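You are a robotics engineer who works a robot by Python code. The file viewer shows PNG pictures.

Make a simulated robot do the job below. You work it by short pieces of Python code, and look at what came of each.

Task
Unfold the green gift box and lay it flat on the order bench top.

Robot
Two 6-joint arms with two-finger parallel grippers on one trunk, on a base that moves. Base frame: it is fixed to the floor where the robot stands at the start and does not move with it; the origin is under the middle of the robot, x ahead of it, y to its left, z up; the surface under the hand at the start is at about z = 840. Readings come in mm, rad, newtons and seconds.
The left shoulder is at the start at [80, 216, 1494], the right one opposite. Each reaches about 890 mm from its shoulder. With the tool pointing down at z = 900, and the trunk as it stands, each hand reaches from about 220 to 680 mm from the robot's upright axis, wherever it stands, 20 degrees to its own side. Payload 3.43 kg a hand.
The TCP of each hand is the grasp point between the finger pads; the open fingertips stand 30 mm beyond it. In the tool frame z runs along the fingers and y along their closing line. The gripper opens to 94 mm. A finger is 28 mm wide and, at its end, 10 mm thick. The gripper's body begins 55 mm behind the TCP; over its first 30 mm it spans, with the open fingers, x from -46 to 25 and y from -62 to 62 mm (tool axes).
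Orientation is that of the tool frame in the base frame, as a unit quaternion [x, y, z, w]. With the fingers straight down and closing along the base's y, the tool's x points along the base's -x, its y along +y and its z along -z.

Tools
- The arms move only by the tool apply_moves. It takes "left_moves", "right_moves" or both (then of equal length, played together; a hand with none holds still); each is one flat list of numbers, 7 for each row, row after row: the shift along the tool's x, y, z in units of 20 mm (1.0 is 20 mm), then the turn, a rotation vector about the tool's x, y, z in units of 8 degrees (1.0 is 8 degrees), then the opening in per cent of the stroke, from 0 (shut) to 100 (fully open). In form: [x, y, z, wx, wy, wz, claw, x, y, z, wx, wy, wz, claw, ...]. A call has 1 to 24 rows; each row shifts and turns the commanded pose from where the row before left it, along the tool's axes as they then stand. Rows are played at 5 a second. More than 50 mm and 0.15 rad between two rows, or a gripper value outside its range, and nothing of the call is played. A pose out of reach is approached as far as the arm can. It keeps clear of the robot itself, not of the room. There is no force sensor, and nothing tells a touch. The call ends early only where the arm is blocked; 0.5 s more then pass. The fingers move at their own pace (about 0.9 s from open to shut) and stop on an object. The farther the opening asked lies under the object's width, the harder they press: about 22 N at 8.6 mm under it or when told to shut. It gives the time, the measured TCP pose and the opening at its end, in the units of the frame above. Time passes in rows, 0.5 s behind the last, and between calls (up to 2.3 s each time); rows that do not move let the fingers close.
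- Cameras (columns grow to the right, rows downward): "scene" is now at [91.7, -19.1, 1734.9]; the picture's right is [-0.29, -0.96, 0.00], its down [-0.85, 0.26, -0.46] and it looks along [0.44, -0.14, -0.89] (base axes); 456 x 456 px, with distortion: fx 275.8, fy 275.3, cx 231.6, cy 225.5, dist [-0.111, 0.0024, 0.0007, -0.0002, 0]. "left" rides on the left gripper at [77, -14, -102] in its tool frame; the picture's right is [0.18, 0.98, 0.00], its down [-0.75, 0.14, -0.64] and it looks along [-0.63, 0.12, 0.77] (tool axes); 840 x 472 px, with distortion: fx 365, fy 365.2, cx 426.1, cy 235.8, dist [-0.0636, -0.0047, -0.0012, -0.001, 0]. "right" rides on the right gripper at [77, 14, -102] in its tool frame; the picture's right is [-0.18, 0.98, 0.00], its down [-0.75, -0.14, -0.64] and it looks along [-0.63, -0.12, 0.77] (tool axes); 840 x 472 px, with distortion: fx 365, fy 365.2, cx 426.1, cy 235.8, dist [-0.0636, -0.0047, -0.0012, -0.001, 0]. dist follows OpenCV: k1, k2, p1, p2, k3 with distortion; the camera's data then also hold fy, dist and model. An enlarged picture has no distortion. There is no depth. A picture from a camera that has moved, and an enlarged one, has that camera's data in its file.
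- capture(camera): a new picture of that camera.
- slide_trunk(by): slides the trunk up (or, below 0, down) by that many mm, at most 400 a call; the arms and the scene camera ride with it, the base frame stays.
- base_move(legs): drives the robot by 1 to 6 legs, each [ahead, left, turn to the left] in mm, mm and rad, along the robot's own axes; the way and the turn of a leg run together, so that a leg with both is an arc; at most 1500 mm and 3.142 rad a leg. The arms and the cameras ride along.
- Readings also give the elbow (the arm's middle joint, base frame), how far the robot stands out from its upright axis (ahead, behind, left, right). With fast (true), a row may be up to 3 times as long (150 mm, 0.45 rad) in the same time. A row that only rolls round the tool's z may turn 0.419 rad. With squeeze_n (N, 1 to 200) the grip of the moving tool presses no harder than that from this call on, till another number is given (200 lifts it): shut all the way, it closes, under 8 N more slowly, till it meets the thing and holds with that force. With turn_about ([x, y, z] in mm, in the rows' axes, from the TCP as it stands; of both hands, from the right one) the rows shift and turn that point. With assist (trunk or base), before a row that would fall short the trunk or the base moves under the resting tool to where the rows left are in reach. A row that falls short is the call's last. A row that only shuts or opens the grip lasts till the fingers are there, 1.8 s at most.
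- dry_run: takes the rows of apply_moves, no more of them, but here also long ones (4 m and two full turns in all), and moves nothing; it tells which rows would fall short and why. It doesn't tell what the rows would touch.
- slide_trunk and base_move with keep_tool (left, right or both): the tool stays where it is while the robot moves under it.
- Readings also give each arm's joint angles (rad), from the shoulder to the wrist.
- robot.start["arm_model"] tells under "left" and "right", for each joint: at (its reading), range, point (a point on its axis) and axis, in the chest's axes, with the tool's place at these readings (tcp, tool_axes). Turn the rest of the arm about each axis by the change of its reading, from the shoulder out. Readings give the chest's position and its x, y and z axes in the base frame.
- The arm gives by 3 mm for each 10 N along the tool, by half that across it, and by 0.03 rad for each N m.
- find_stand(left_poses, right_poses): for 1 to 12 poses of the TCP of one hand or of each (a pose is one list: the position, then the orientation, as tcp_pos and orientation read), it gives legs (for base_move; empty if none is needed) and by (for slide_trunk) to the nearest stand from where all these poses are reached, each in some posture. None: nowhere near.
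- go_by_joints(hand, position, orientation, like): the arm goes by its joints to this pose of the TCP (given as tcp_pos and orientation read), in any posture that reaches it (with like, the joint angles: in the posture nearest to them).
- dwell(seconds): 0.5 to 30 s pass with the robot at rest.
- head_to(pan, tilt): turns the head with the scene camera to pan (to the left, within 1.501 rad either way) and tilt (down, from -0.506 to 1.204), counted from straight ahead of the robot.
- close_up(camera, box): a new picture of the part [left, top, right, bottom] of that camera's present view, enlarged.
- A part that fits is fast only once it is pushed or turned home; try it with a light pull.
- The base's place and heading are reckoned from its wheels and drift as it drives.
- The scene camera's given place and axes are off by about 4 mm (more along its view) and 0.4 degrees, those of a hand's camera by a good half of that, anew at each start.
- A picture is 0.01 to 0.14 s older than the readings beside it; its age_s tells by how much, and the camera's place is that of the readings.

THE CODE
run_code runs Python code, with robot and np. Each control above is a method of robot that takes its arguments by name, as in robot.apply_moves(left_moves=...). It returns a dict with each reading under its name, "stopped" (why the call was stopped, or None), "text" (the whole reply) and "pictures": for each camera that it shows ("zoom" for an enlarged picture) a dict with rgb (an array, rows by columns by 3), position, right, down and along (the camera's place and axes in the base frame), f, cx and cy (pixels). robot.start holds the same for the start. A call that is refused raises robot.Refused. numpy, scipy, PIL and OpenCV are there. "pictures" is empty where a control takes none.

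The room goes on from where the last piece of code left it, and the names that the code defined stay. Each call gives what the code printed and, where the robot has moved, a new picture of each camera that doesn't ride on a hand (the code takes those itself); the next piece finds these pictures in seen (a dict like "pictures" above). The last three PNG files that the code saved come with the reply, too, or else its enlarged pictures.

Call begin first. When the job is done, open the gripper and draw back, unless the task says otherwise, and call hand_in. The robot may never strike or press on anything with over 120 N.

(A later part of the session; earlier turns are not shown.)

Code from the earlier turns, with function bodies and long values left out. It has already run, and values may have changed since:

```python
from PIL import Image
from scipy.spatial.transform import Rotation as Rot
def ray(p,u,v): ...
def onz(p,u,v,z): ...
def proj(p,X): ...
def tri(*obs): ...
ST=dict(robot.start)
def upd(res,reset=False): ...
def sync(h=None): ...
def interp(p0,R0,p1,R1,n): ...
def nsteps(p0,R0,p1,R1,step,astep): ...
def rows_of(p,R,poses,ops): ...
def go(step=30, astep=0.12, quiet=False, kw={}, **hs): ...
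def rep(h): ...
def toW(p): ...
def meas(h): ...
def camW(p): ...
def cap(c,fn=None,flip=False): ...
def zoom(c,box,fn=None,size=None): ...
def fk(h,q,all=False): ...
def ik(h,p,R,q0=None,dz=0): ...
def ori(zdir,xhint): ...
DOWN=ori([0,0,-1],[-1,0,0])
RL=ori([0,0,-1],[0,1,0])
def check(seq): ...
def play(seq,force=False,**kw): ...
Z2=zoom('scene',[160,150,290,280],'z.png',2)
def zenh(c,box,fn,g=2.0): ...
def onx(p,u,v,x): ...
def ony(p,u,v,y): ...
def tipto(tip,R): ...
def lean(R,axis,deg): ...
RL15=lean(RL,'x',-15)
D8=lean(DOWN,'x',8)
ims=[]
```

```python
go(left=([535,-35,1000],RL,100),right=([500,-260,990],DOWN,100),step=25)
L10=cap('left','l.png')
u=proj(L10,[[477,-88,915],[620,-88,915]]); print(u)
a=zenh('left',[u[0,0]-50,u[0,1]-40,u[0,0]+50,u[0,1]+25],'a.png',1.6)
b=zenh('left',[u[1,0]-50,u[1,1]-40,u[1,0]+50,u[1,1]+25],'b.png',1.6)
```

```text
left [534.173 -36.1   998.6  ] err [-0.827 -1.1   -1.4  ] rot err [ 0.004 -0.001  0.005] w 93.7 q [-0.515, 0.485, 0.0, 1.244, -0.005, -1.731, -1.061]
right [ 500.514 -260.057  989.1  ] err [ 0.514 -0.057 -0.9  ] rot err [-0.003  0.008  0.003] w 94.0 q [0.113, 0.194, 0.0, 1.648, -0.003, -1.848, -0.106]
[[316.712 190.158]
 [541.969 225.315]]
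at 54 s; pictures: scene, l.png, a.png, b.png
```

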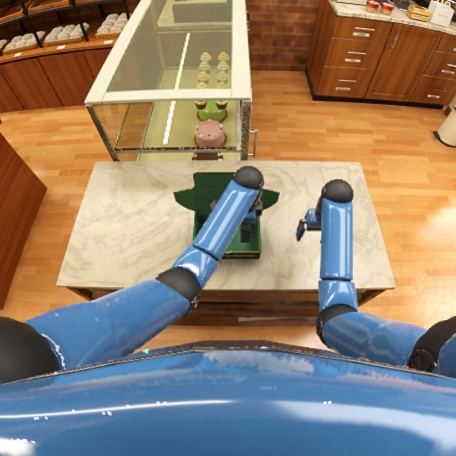

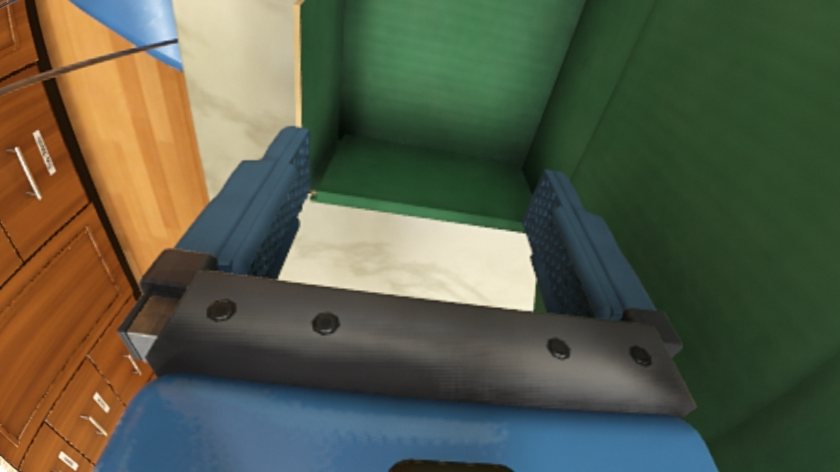

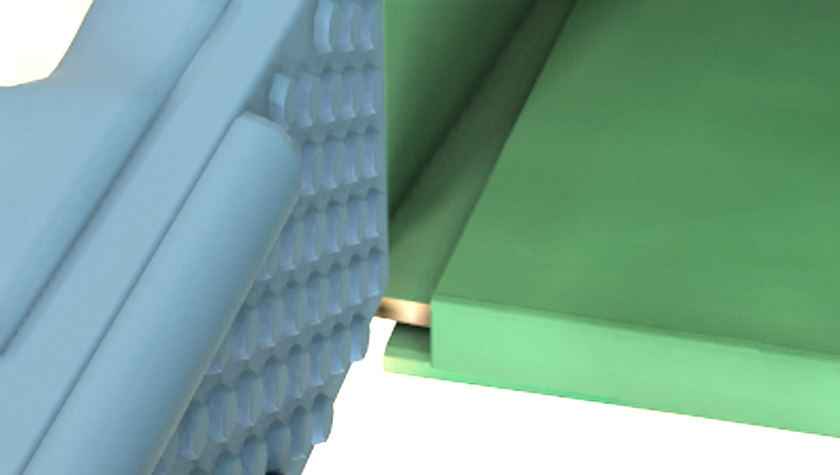

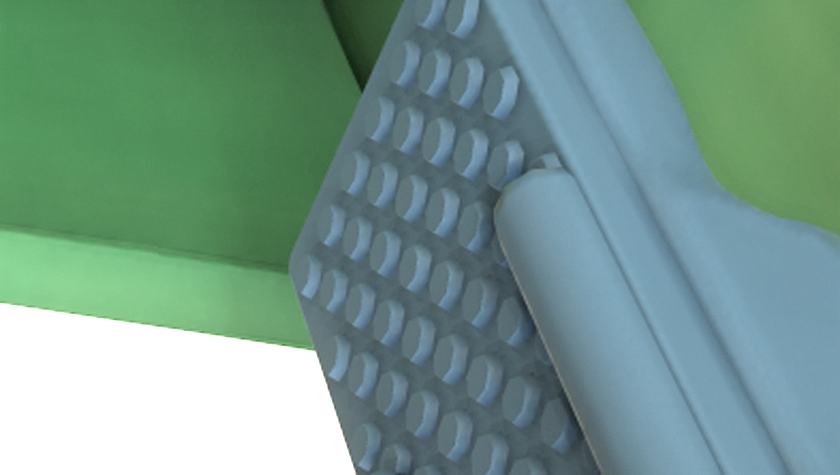

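```python
go(left=([520,200,1000],RL,100),step=30)
go(right=[([510,-150,985],DOWN,100),([505,-105,960],DOWN,100)],step=25)
R11=cap('right','r.png')
u=proj(R11,[[474,-93,917]])[0]; print(u)
A1=zenh('right',[u[0]-62,u[1]-35,u[0]+62,u[1]+35],'a.png',1.3)
go(right=([470,-105,935],lean(DOWN,'y',-10),100),step=25)
R12=cap('right')
u=proj(R12,[[474,-93,917]])[0]; print(u)
A2=zenh('right',[u[0]-62,u[1]-45,u[0]+62,u[1]+25],'b.png',1.3)
```

```text
left [519.849 199.768 999.6  ] err [-0.151 -0.232 -0.4  ] rot err [ 0.005 -0.004  0.005] w 93.7 q [-0.049, 0.251, 0.0, 1.6, -0.005, -1.85, -1.529]
right [ 507.365 -103.346  959.6  ] err [ 2.365  1.654 -0.4  ] rot err [-0.003  0.006  0.001] w 94.0 q [-0.248, 0.234, 0.0, 1.499, -0.002, -1.74, 0.255]
[435.906  82.442]
right [ 470.585 -105.211  932.4  ] err [ 0.585 -0.211 -2.6  ] rot err [-0.003  0.002  0.001] w 94.0 q [-0.295, 0.037, 0.0, 1.66, -0.054, -1.531, 0.3]
[454.638 185.194]
at 60 s; pictures: scene, r.png, a.png, b.png
```

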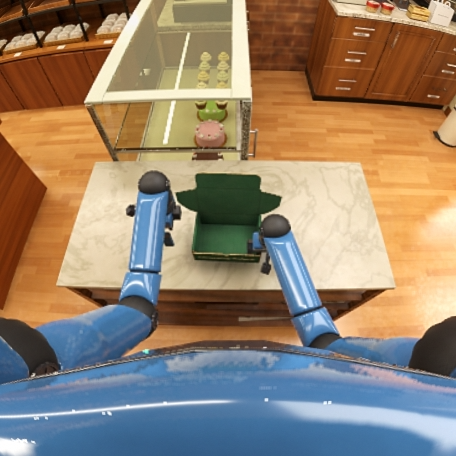

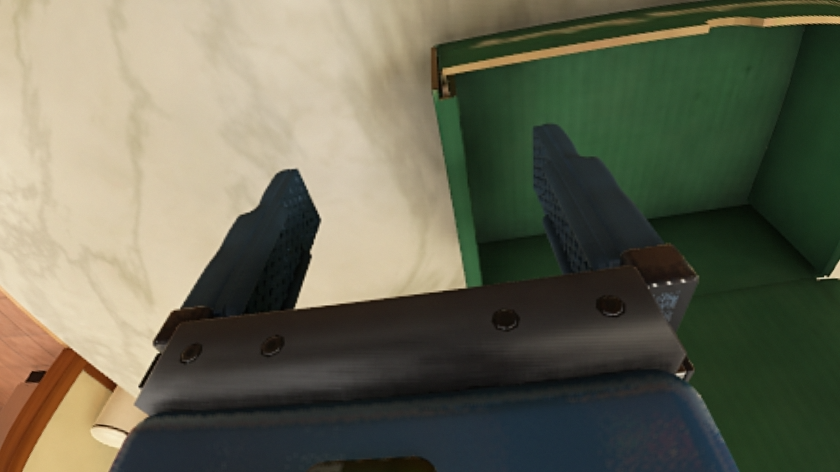

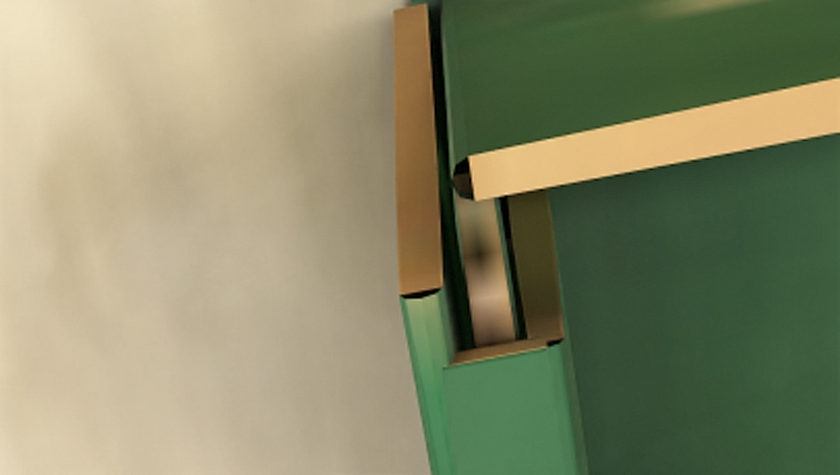

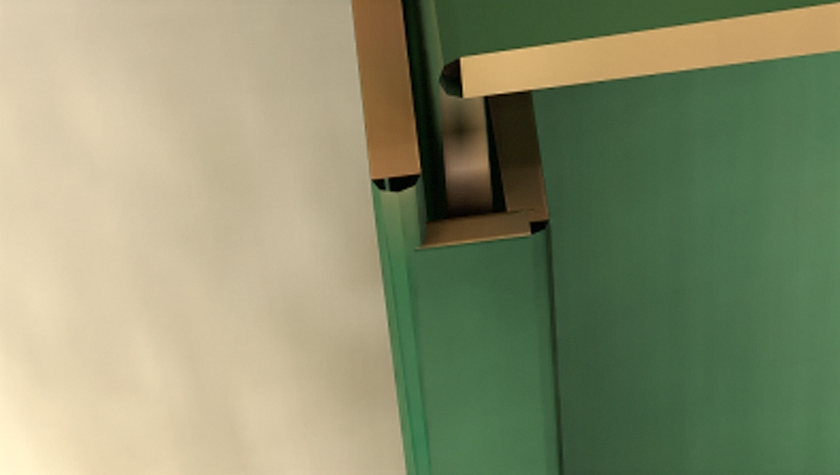

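```python
R12=cap('right','r.png')
print('gap pts',tri((A1,475,200),(A2,463,97)),tri((A1,548,346),(A2,531,235)))
for uv in [(475,200),(470,156),(548,346),(444,368),(400,296),(442,290),(564,340)]: print(uv,onz(A1,*uv,917))
go(right=[([476,-105,975],None,100),([480,-220,990],DOWN,100)],step=20)
Z7=zoom('scene',[170,165,290,285],'z.png',2)
```

```text
gap pts (array([479.163, -89.474, 892.109]), [0.5317635680903646, 0.5317635680903726]) (array([488.576, -86.118, 895.607]), [0.36325325939461034, 0.3632532593946266])
(475, 200) [472.13  -89.712 917.   ]
(470, 156) [469.707 -89.625 917.   ]
(548, 346) [481.192 -86.677 917.   ]
(444, 368) [481.346 -93.049 917.   ]
(400, 296) [476.674 -94.932 917.   ]
(442, 290) [476.788 -92.42  917.   ]
(564, 340) [481.015 -85.683 917.   ]
right [ 481.481 -221.697  988.7  ] err [ 1.481 -1.697 -1.3  ] rot err [0.003 0.005 0.003] w 94.0 q [0.024, 0.134, 0.0, 1.724, 0.003, -1.864, -0.017]
at 62 s; pictures: scene, r.png, z.png
```

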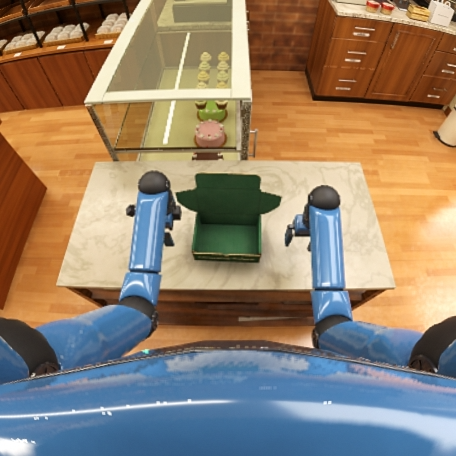

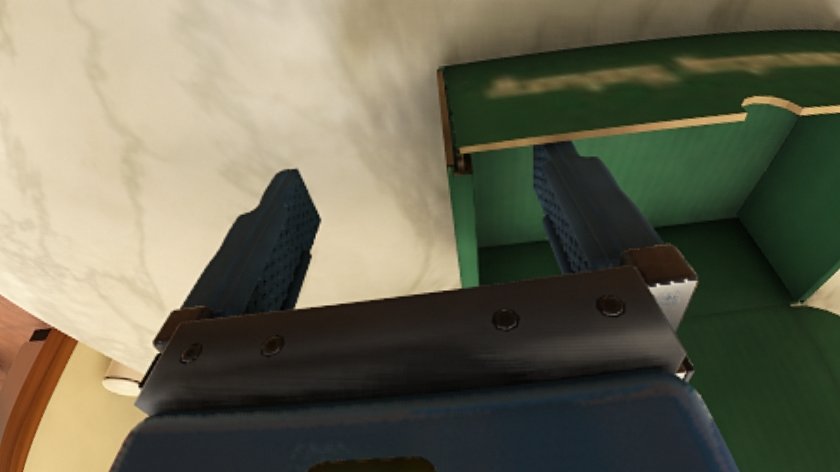

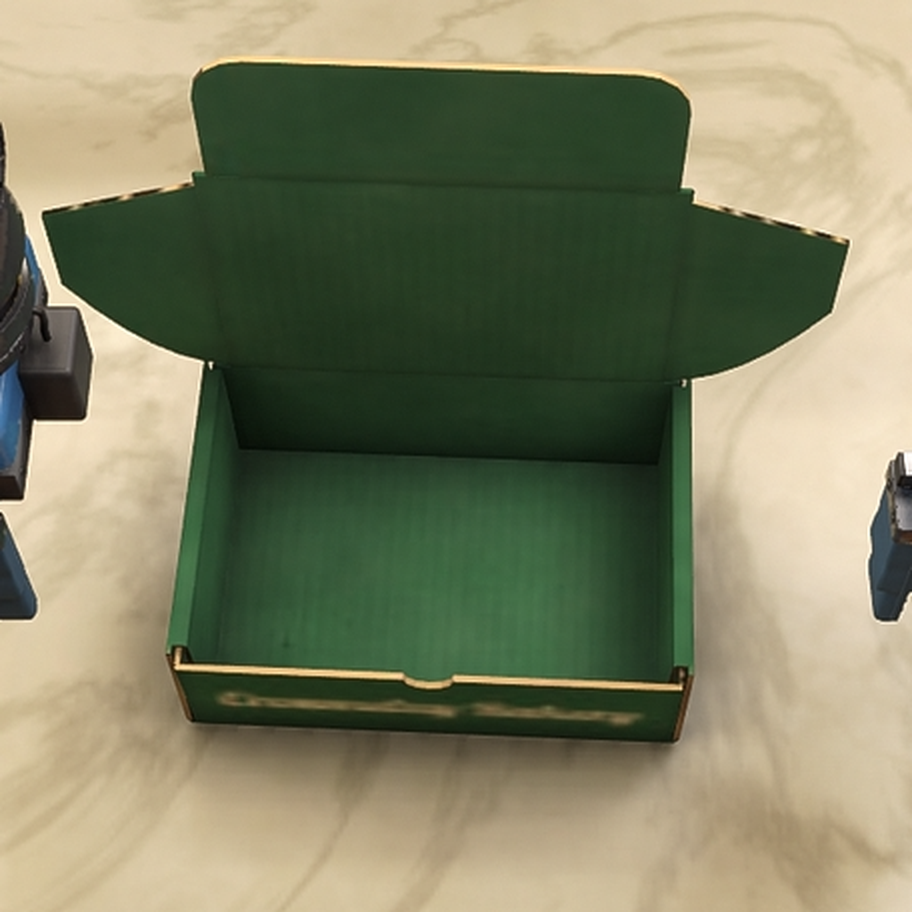

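```python
c=[onz(Z7,u/2,v/2,917) for u,v in [(166,653),(694,667),(204,362),(692,379)]]
for x in c: print(x)
print([onz(Z7,u/2,v/2,840) for u,v in [(187,721),(680,741)]])
C0=np.mean(c,0); d=(c[0]-c[1])+(c[2]-c[3]); byaw=np.arctan2(-d[0],d[1]); print(C0,np.degrees(byaw))
print('orig',[onz(Z2,u/2,v/2,917) for u,v in [(214,695),(697,697),(236,434),(684,434)]])
```

```text
[468.249 133.992 917.   ]
[463.288 -94.374 917.   ]
[617.371 128.037 917.   ]
[ 609.62  -100.269  917.   ]
[array([468.496, 134.018, 840.   ]), array([460.2  , -95.024, 840.   ])]
[539.632  16.846 917.   ] -1.5943720554899563
orig [array([475.038, 139.796, 917.   ]), array([475.664, -88.729, 917.   ]), array([621.484, 140.614, 917.   ]), array([623.148, -88.47 , 917.   ])]
at 62 s; pictures: none, as the robot has not moved
```

```python
BC=np.array([539.6,16.8,0]); BR=Rot.from_euler('z',-1.7,degrees=True)
def B(x,y,z): return BC+BR.apply([x,y,z])
sync()
DB=BR*DOWN
go(left=[(B(-25,180,990),DB,45),(B(-15,109.6,975),DB,45),(B(-15,109.6,925),DB,45),(None,None,0)],
   right=[(B(-115,-100,985),DB,0),(B(-115,-30,975),DB,0),(B(-115,-30,930),DB,0)],step=25)
go(right=(B(-89,-30,930),DB,0),step=6)
R13=cap('right','r.png'); L13=cap('left','l.png')
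go(right=[(B(-100,-30,930),DB,0),(B(-100,-30,975),DB,0),(B(-15,-110,975),DB,45),(B(-15,-110,945),DB,45)],step=25)
R14=cap('right','r2.png')
```

```text
left [527.217 127.308 924.5  ] err [-0.641  0.511 -0.5  ] rot err [ 0.005  0.007 -0.004] w 8.8 q [-0.206, 0.295, 0.0, 1.307, 0.0, -1.609, 0.162]
right [424.491  -8.08  929.7  ] err [ 0.73   1.696 -0.3  ] rot err [-0.006  0.001 -0.   ] w 0.2 q [-0.539, 0.126, 0.0, 1.552, -0.005, -1.682, 0.576]
right [449.281  -9.451 929.2  ] err [-0.469  1.095 -0.8  ] rot err [-0.007  0.009  0.002] w 0.2 q [-0.504, 0.183, 0.0, 1.475, -0.003, -1.669, 0.543]
right [520.607 -90.214 945.4  ] err [-0.737  2.492  0.4  ] rot err [-0.006  0.001 -0.   ] w 42.1 q [-0.267, 0.284, 0.0, 1.386, -0.003, -1.67, 0.304]
at 70 s; pictures: scene, r.png, l.png, r2.png
```

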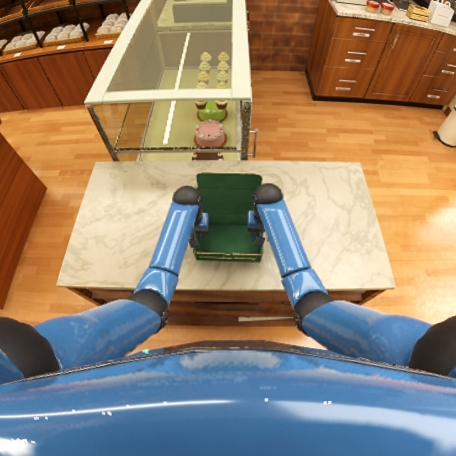

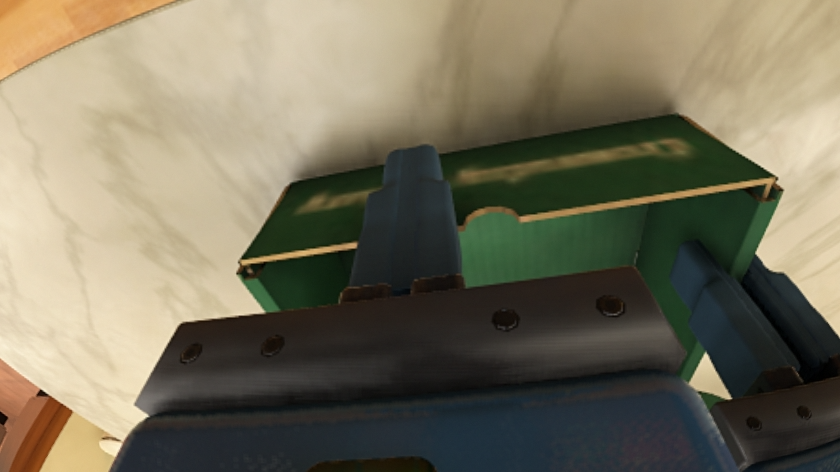

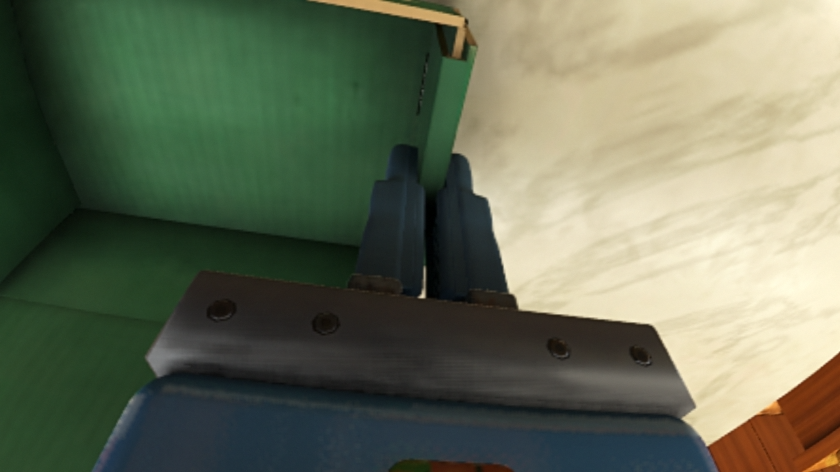

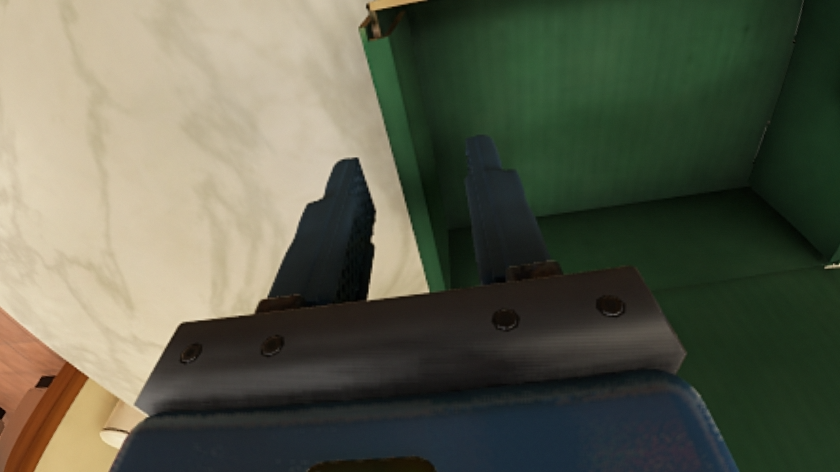

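```python
a1=zoom('left',[350,5,550,135])
go(left=(None,None,45)); upd(robot.dwell(seconds=0.6))
a2=zoom('left',[350,5,550,135])
Image.fromarray((255*np.clip(np.vstack([a1['rgb'],a2['rgb']])/255*1.5,0,1)**.8).astype(np.uint8)).save('a.png')
```

```text
left [528.006 126.516 925.4  ] err [ 0.148 -0.281  0.4  ] rot err [-0.001  0.006 -0.004] w 41.9 q [-0.204, 0.295, 0.0, 1.306, 0.002, -1.606, 0.162]
at 72 s; pictures: scene, a.png
```

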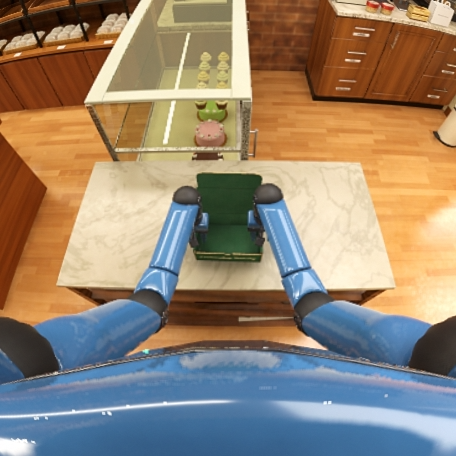

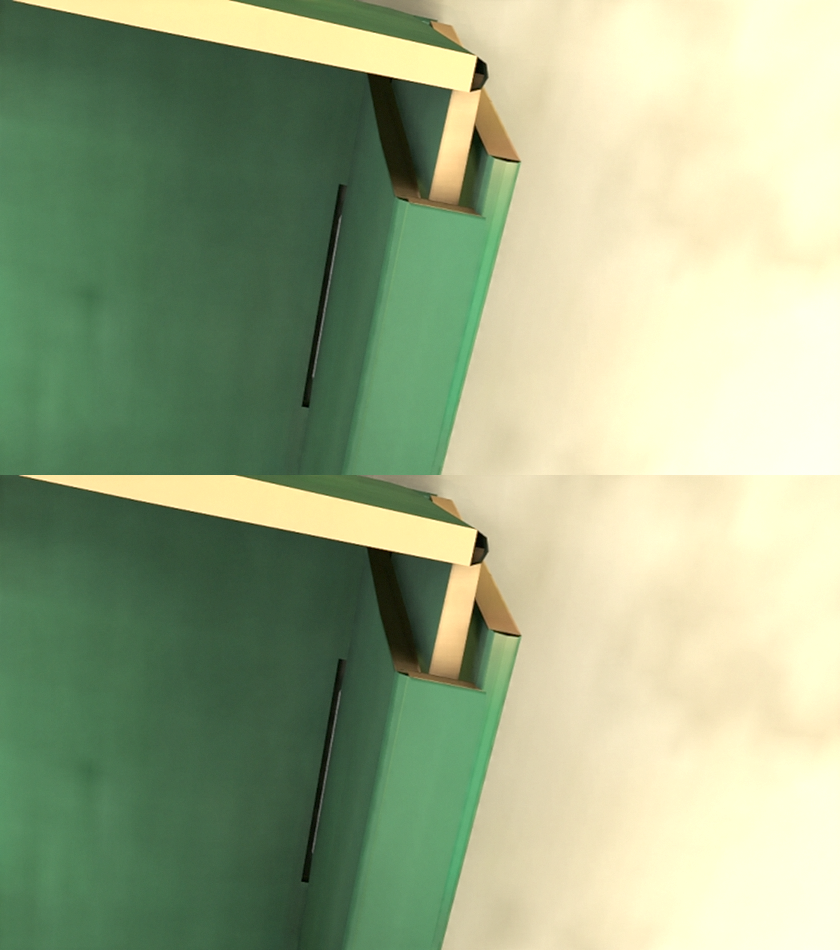

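```python
DL=BR*lean(DOWN,'x',-6); DR=BR*lean(DOWN,'x',6)
def spread(e,z=926,op=32):
    return dict(left=(B(-15,104.9+15.9+e,z),DL,op),right=(B(-15,-104.9-15.9-e,z),DR,op))
go(**spread(-5),step=8)
upd(robot.dwell(seconds=0.5)); w0=(ST['left_width'],ST['right_width']); print(w0)
fr=[]
def look():
    l_=zoom('left',[400,0,600,130])['rgb']; r_=zoom('right',[310,0,510,130])['rgb']
    return np.hstack([l_,r_])
fr.append(look())
for e in (0,3,6):
    go(**spread(e),step=2); print(e,'F~',5.1*(ST['left_width']-w0[0]),5.1*(ST['right_width']-w0[1]))
fr.append(look())
Image.fromarray(np.vstack(fr)).save('a.png')
L15=cap('left','l.png');R15=cap('right','r.png')
```

```text
left [527.006 133.348 924.8  ] err [-1.036  0.354 -1.2  ] rot err [ 0.001  0.004 -0.005] w 29.7 q [-0.145, 0.281, 0.0, 1.326, 0.105, -1.597, 0.105]
right [521.167 -95.401 927.1  ] err [-0.004  3.103  1.1  ] rot err [-0.003  0.002 -0.001] w 29.4 q [-0.211, 0.265, 0.0, 1.351, 0.098, -1.593, 0.253]
(29.7, 29.4)
left [528.028 138.849 924.7  ] err [-0.162  0.857 -1.3  ] rot err [ 0.001  0.004 -0.007] w 29.8 q [-0.133, 0.281, 0.0, 1.325, 0.105, -1.599, 0.093]
right [ 519.638 -101.913  926.   ] err [-1.385  1.589 -0.   ] rot err [-0.003  0.002 -0.001] w 29.4 q [-0.199, 0.26, 0.0, 1.358, 0.098, -1.597, 0.241]
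0 F~ 0.5100000000000072 0.0
left [527.399 140.747 925.9  ] err [-0.88  -0.243 -0.1  ] rot err [-0.001  0.001 -0.007] w 30.8 q [-0.129, 0.278, 0.0, 1.328, 0.106, -1.599, 0.089]
right [ 520.141 -103.432  926.8  ] err [-0.793  3.069  0.8  ] rot err [-0.003  0.002 -0.001] w 30.6 q [-0.195, 0.258, 0.0, 1.36, 0.099, -1.599, 0.236]
3 F~ 5.6100000000000065 6.120000000000014
left [528.126 140.461 925.7  ] err [-0.243 -3.528 -0.3  ] rot err [-0.003  0.003 -0.007] w 32.6 q [-0.124, 0.278, 0.0, 1.328, 0.11, -1.599, 0.084]
right [ 521.119 -104.477  926.6  ] err [0.274 5.022 0.6  ] rot err [0.    0.004 0.002] w 32.2 q [-0.19, 0.257, 0.0, 1.361, 0.105, -1.597, 0.232]
6 F~ 14.79000000000001 14.28000000000002
at 76 s; pictures: scene, a.png, l.png, r.png
```

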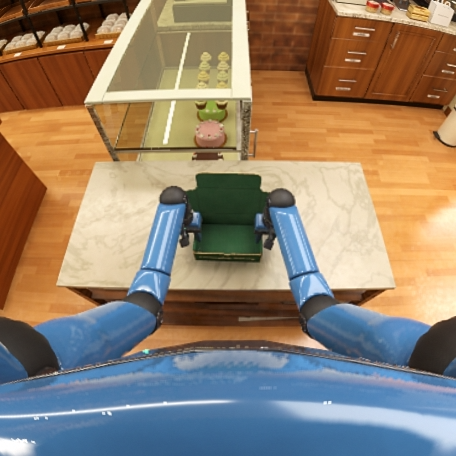

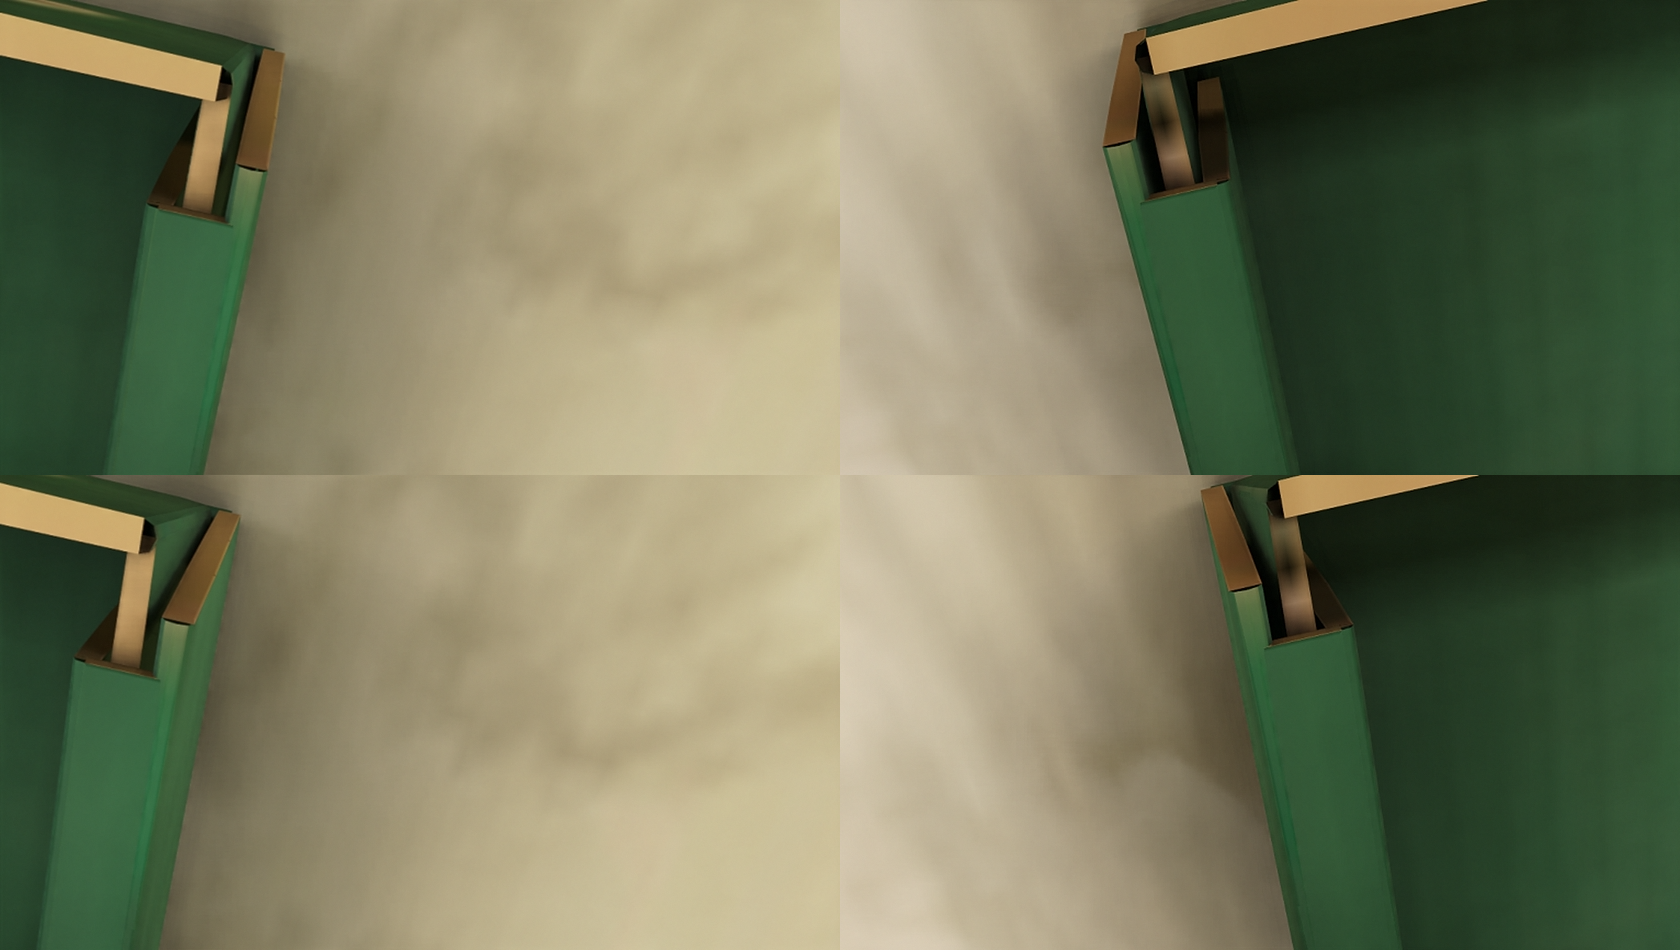

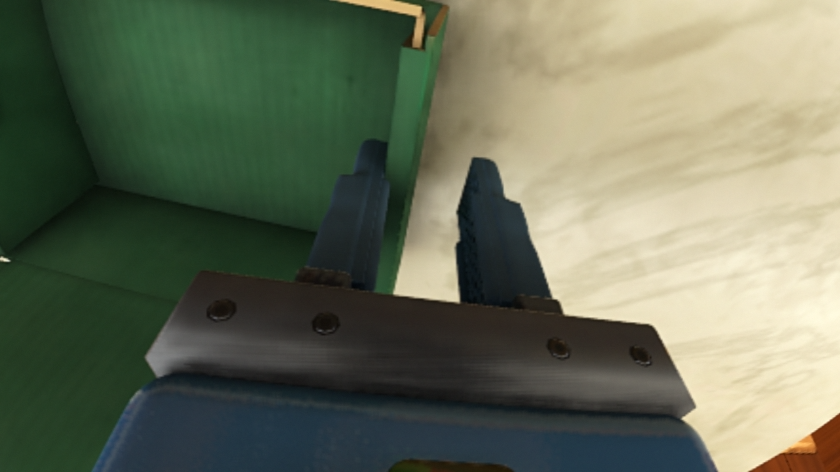

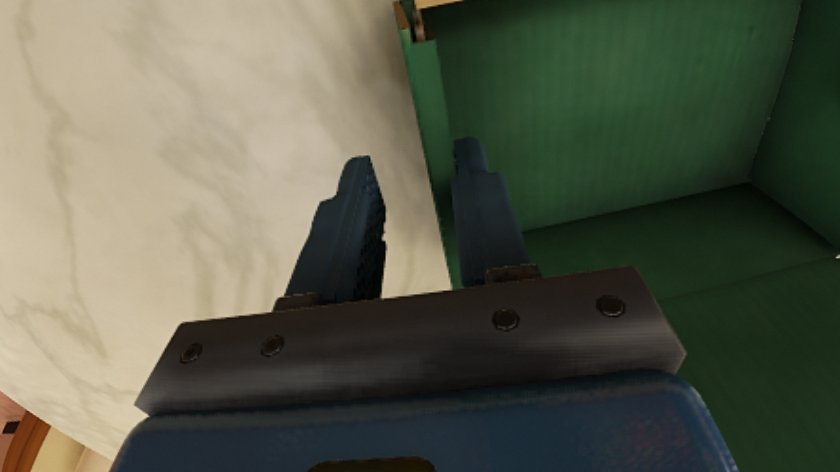

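```python
def look2():
    r_=zoom('right',[680,0,840,200])['rgb']; l_=zoom('left',[0,0,160,200])['rgb']
    im=np.hstack([l_,r_]); return (255*np.clip(im/255*1.8,0,1)**.8).astype(np.uint8)
fr=[look2()]
for e in (8,10,12):
    go(**spread(e),step=2,quiet=True); print(e,'F~',5.1*(ST['left_width']-w0[0]),5.1*(ST['right_width']-w0[1]))
fr.append(look2())
Image.fromarray(np.vstack(fr)).save('a.png')
Image.fromarray(look()).save('b.png')
```

```text
8 F~ 17.850000000000016 21.420000000000012
10 F~ 25.500000000000018 26.010000000000005
12 F~ 28.559999999999988 30.599999999999998
at 78 s; pictures: scene, a.png, b.png
```

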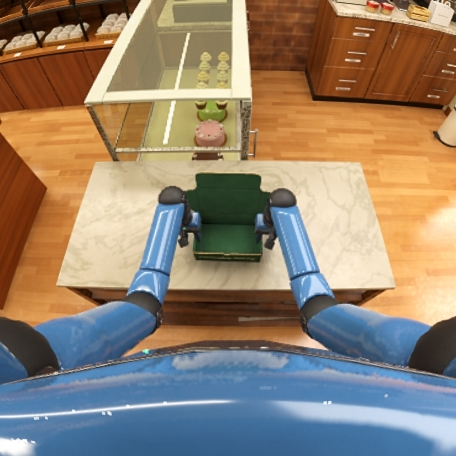

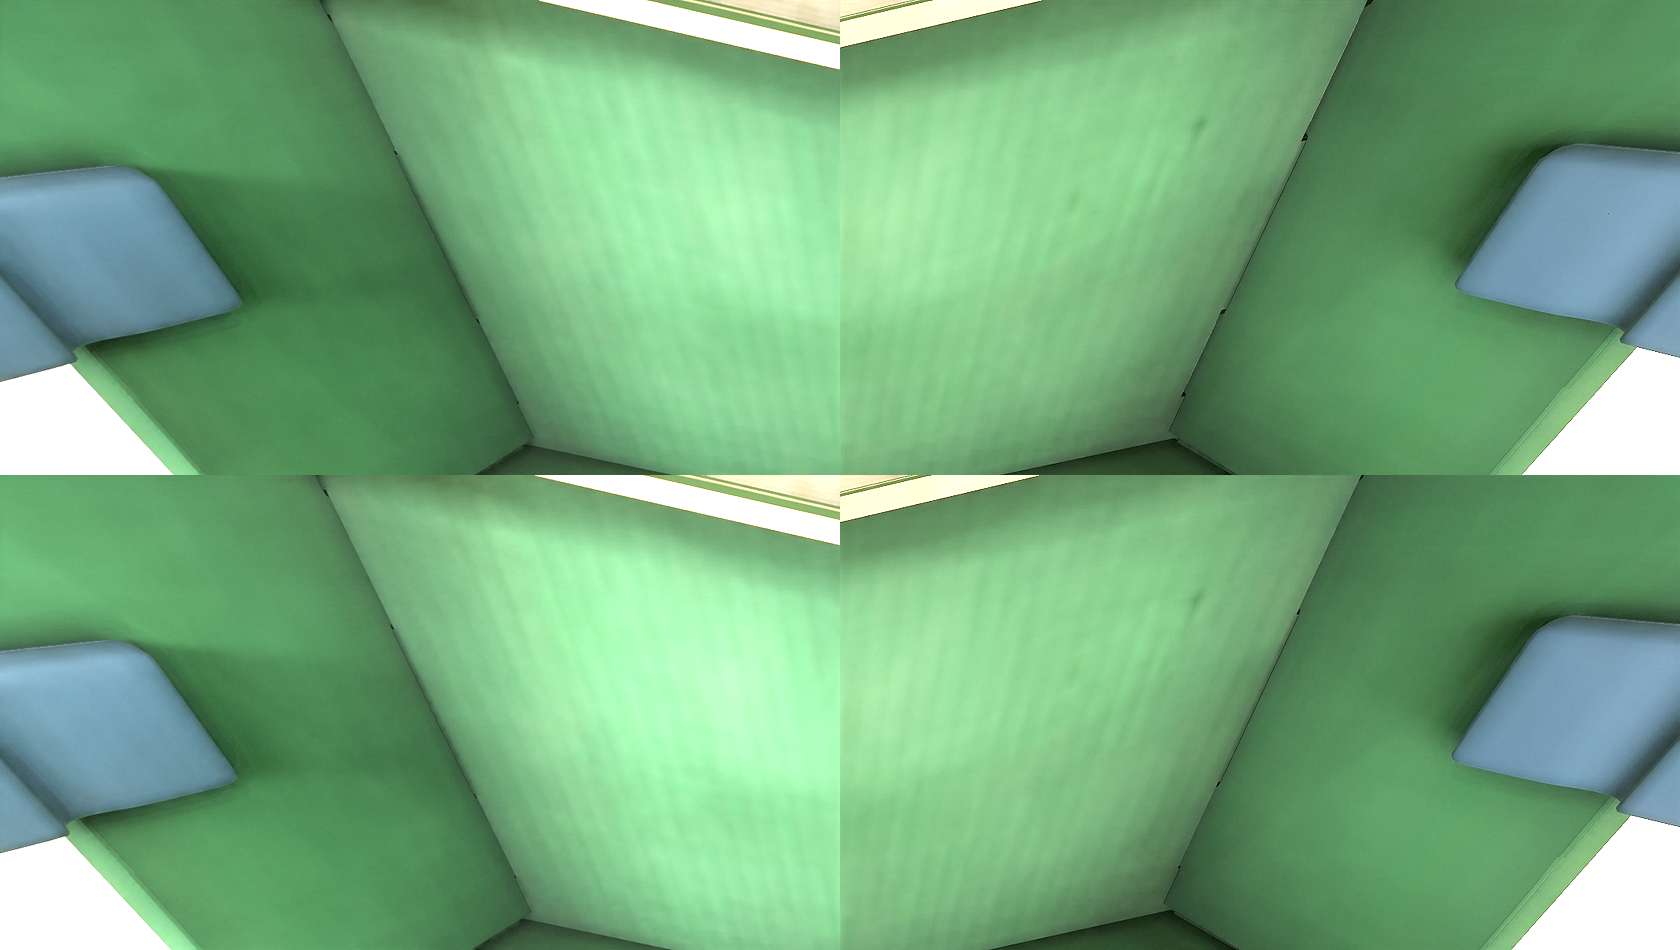

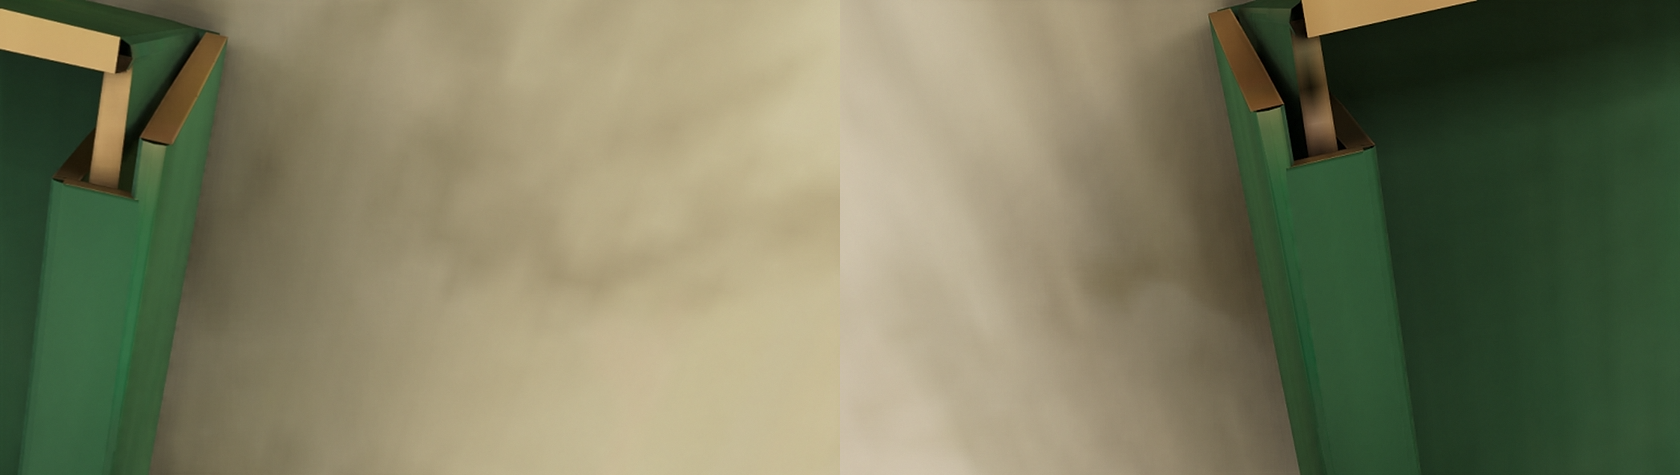

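```python
fr=[]
for e,z_ in ((12,928),(14,928),(16,928)):
    go(**spread(e,z_),step=2,quiet=True); print(e,'F~',5.1*(ST['left_width']-w0[0]),5.1*(ST['right_width']-w0[1]))
    if e!=14: fr.append(look2())
rep('left');rep('right')
Image.fromarray(np.vstack(fr)).save('a.png')
Image.fromarray(look()).save('b.png')
```

```text
12 F~ 28.050000000000015 30.599999999999998
14 F~ 35.19000000000001 37.23000000000002
16 F~ 39.269999999999996 42.83999999999999
left [528.67 144.54 927.3 ] err [ 0.005 -9.445 -0.7  ] rot err [-0.017  0.001 -0.009] w 37.4 q [-0.113, 0.276, 0.0, 1.335, 0.12, -1.604, 0.07]
right [ 520.798 -107.639  929.9  ] err [ 0.249 11.856  1.9  ] rot err [0.013 0.    0.001] w 37.8 q [-0.178, 0.253, 0.0, 1.377, 0.115, -1.604, 0.22]
at 83 s; pictures: scene, a.png, b.png
```

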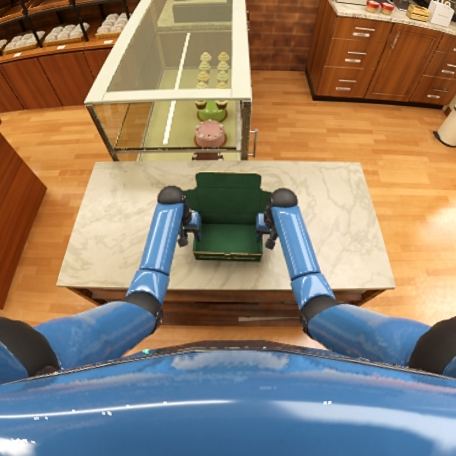

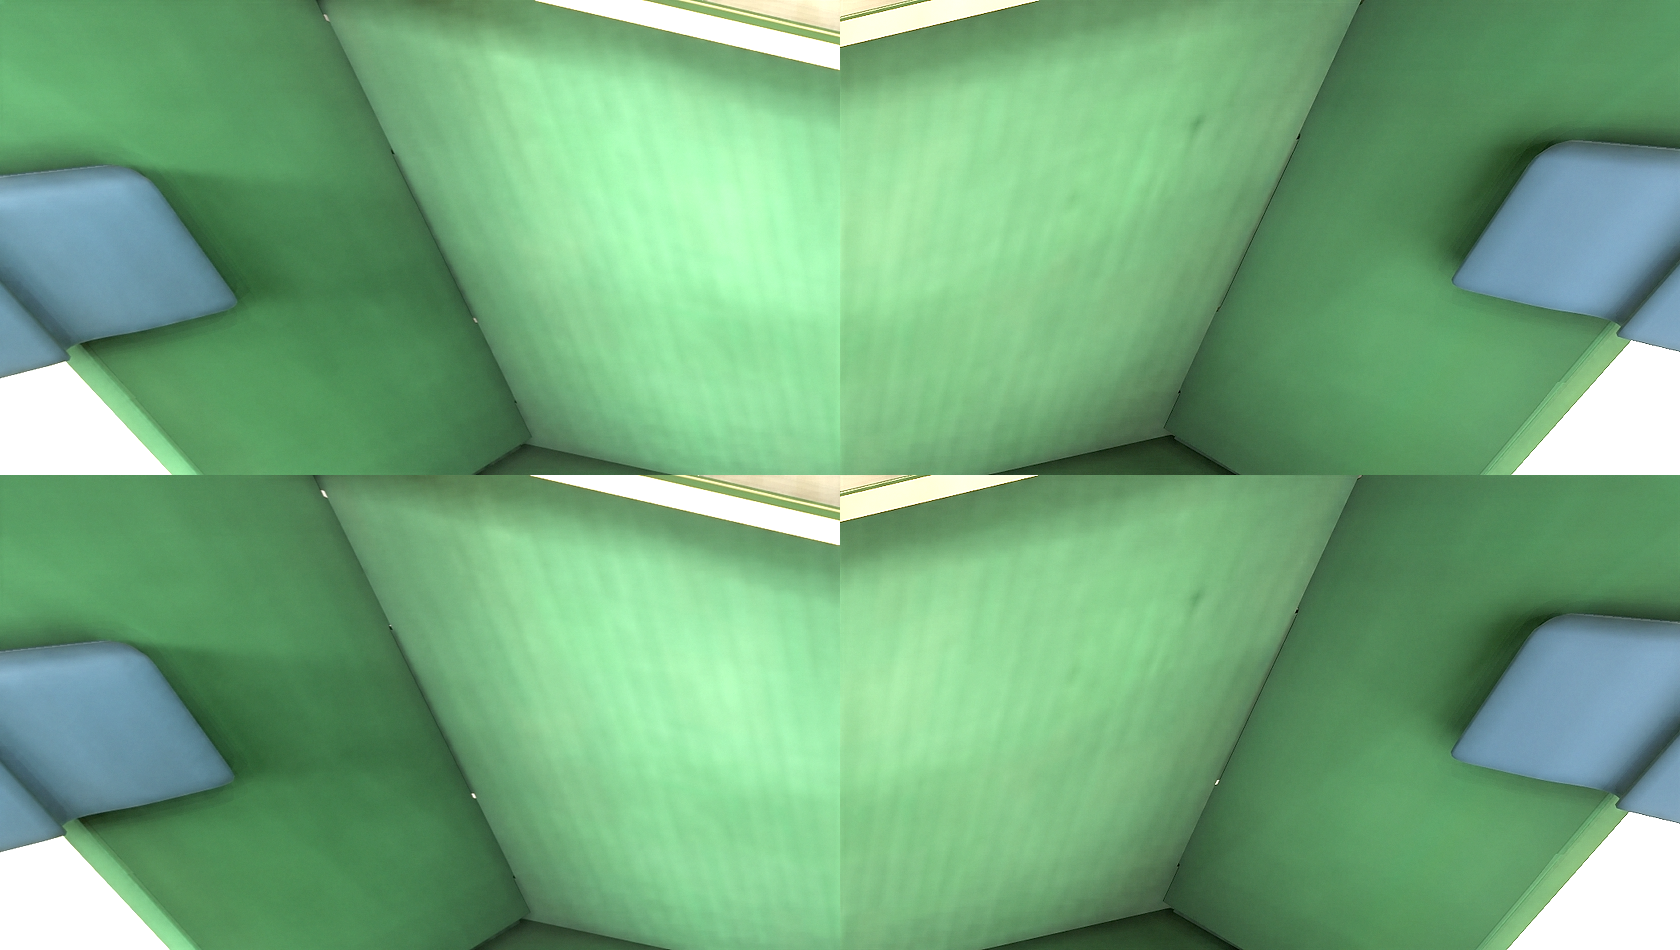

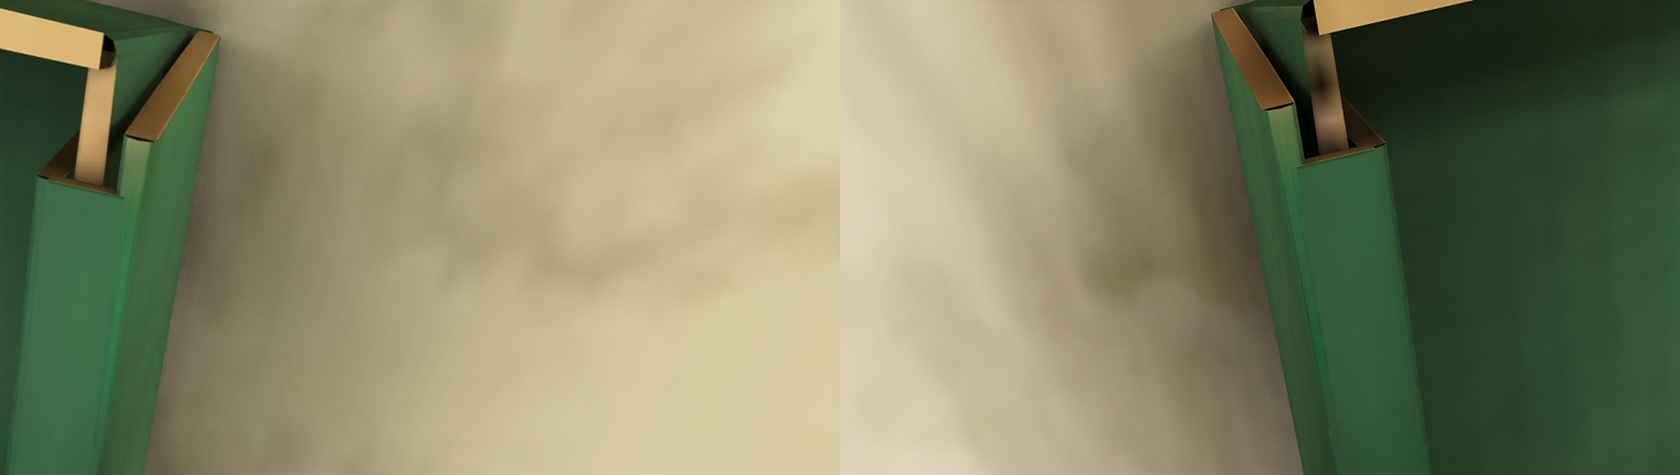

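```python
go(**spread(10,926),step=3,quiet=True)
go(**spread(-6,926),step=4)
Image.fromarray(look2()).save('a.png')
go(left=(B(-15,112,975),DB,32),right=(B(-15,-112,975),DB,32),step=20)
sync()
go(left=(B(-15,190,985),DB,100),right=(B(-15,-190,985),DB,45),step=30)
Z8=zoom('scene',[170,165,290,285],'z.png',2)
```

```text
left [528.461 133.092 926.4  ] err [0.448 1.098 0.4  ] rot err [ 0.005  0.    -0.009] w 30.5 q [-0.148, 0.281, 0.0, 1.326, 0.101, -1.599, 0.103]
right [522.083 -95.941 926.6  ] err [0.882 1.564 0.6  ] rot err [-0.003 -0.    -0.003] w 30.4 q [-0.211, 0.262, 0.0, 1.353, 0.098, -1.59, 0.257]
left [528.709 130.436 973.8  ] err [ 0.78  1.24 -1.2 ] rot err [-0.002  0.002 -0.002] w 30.5 q [-0.197, 0.29, 0.0, 1.47, 0.002, -1.761, 0.157]
right [520.666 -92.618 975.   ] err [-0.618  2.088 -0.   ] rot err [-0.002  0.002 -0.002] w 30.4 q [-0.264, 0.283, 0.0, 1.482, -0.002, -1.768, 0.304]
left [529.696 206.297 984.9  ] err [-0.548 -0.864 -0.1  ] rot err [ 0.004  0.003 -0.004] w 94.1 q [-0.031, 0.276, 0.0, 1.525, -0.003, -1.803, -0.012]
right [ 517.458 -172.902  985.4  ] err [-1.512 -0.231  0.4  ] rot err [-0.002  0.002 -0.002] w 42.5 q [-0.087, 0.239, 0.0, 1.574, -0.002, -1.817, 0.127]
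at 89 s; pictures: scene, a.png, z.png
```

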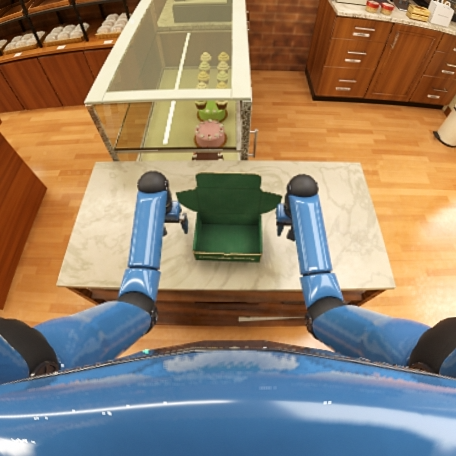

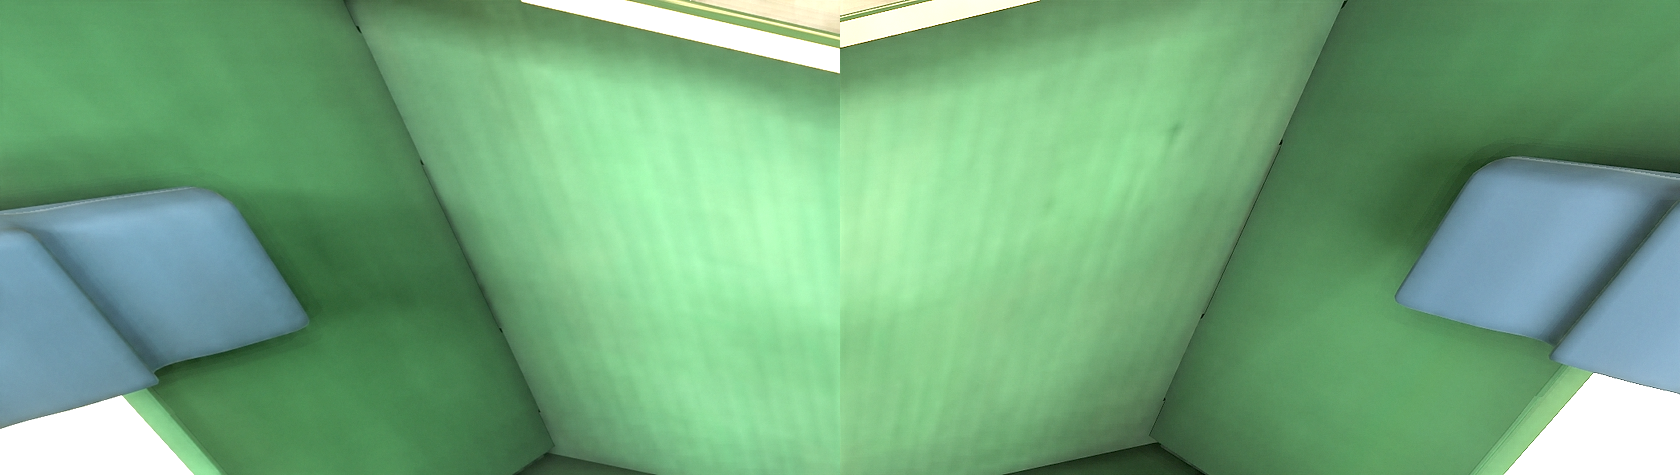

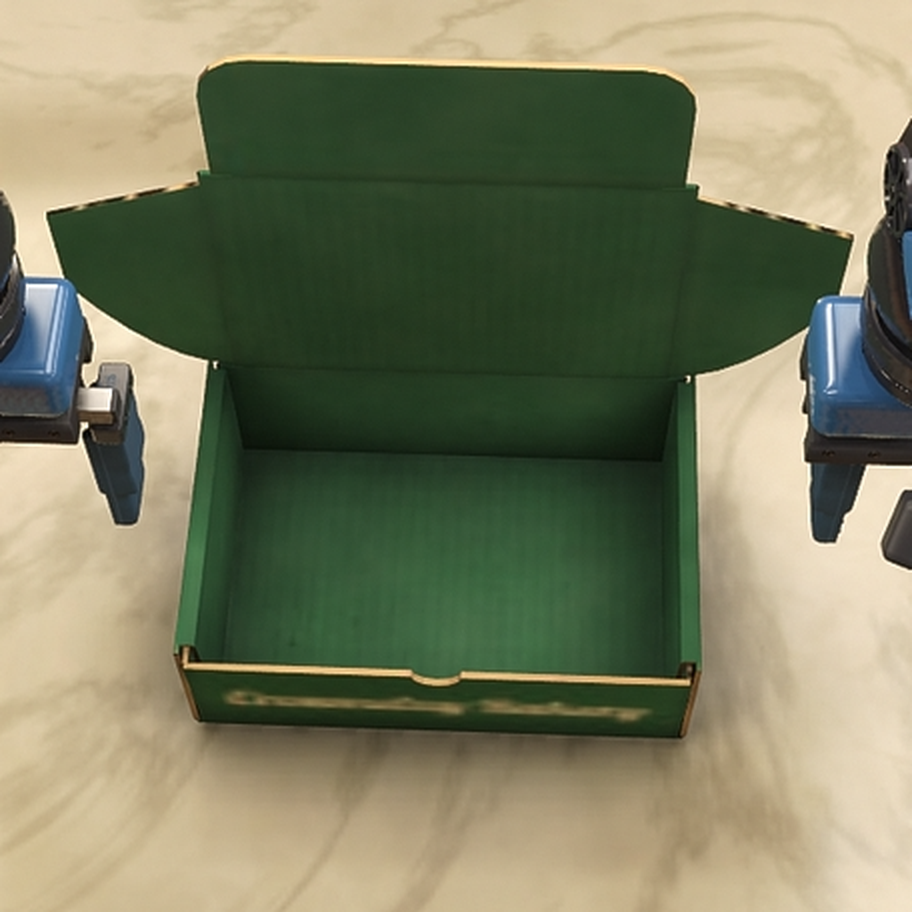

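```python
def boxpose(Z,pts,z=917,s=2):
    global BC,BR,DB
    c=[onz(Z,u/s,v/s,z) for u,v in pts]
    C0=np.mean(c,0); d=(c[0]-c[1])+(c[2]-c[3]); a=np.arctan2(-d[0],d[1])
    BC=np.array([C0[0],C0[1],0]); BR=Rot.from_euler('z',a); DB=BR*DOWN; print(c,BC,np.degrees(a))
boxpose(Z8,[(174,653),(701,664),(208,361),(696,376)])
DLb=BR*lean(DOWN,'x',2)   # right fingertip slightly lower
print(DLb.apply([0,-52,30]),DLb.apply([0,52,30]))
DR=BR*lean(DOWN,'x',5)
go(left=[(B(-5,36,985),DLb,100),(B(-5,36,885),DLb,100)],right=[(B(-5,-115,975),DR,32),(B(-5,-115,928),DR,32)],step=20)
go(left=[(B(-5,41,880),DLb,100),(B(-5,41,868),DLb,100)],step=4)
L16=cap('left','l.png');R16=cap('right','r.png')
```

```text
[array([468.071, 130.793, 917.   ]), array([464.547, -97.265, 917.   ]), array([617.811, 126.478, 917.   ]), array([ 611.194, -102.02 ,  917.   ])] [540.406  14.496   0.   ] -1.2724003394047547
[ -1.131 -50.909 -31.796] [  1.177  53.002 -28.167]
left [535.144  49.027 885.   ] err [-1.062 -1.571 -0.   ] rot err [ 0.001  0.006 -0.001] w 94.1 q [-0.37, 0.422, 0.0, 0.988, -0.033, -1.428, 0.342]
right [ 533.647 -101.906  929.7  ] err [ 0.793 -1.542  1.7  ] rot err [-0.006  0.002 -0.002] w 30.6 q [-0.202, 0.3, 0.0, 1.309, 0.08, -1.592, 0.237]
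left [535.851  55.477 873.3  ] err [-0.466 -0.12   5.3  ] rot err [-0.015  0.002 -0.004] w 93.0 q [-0.356, 0.428, 0.0, 0.937, -0.019, -1.374, 0.323]
at 94 s; pictures: scene, l.png, r.png
```

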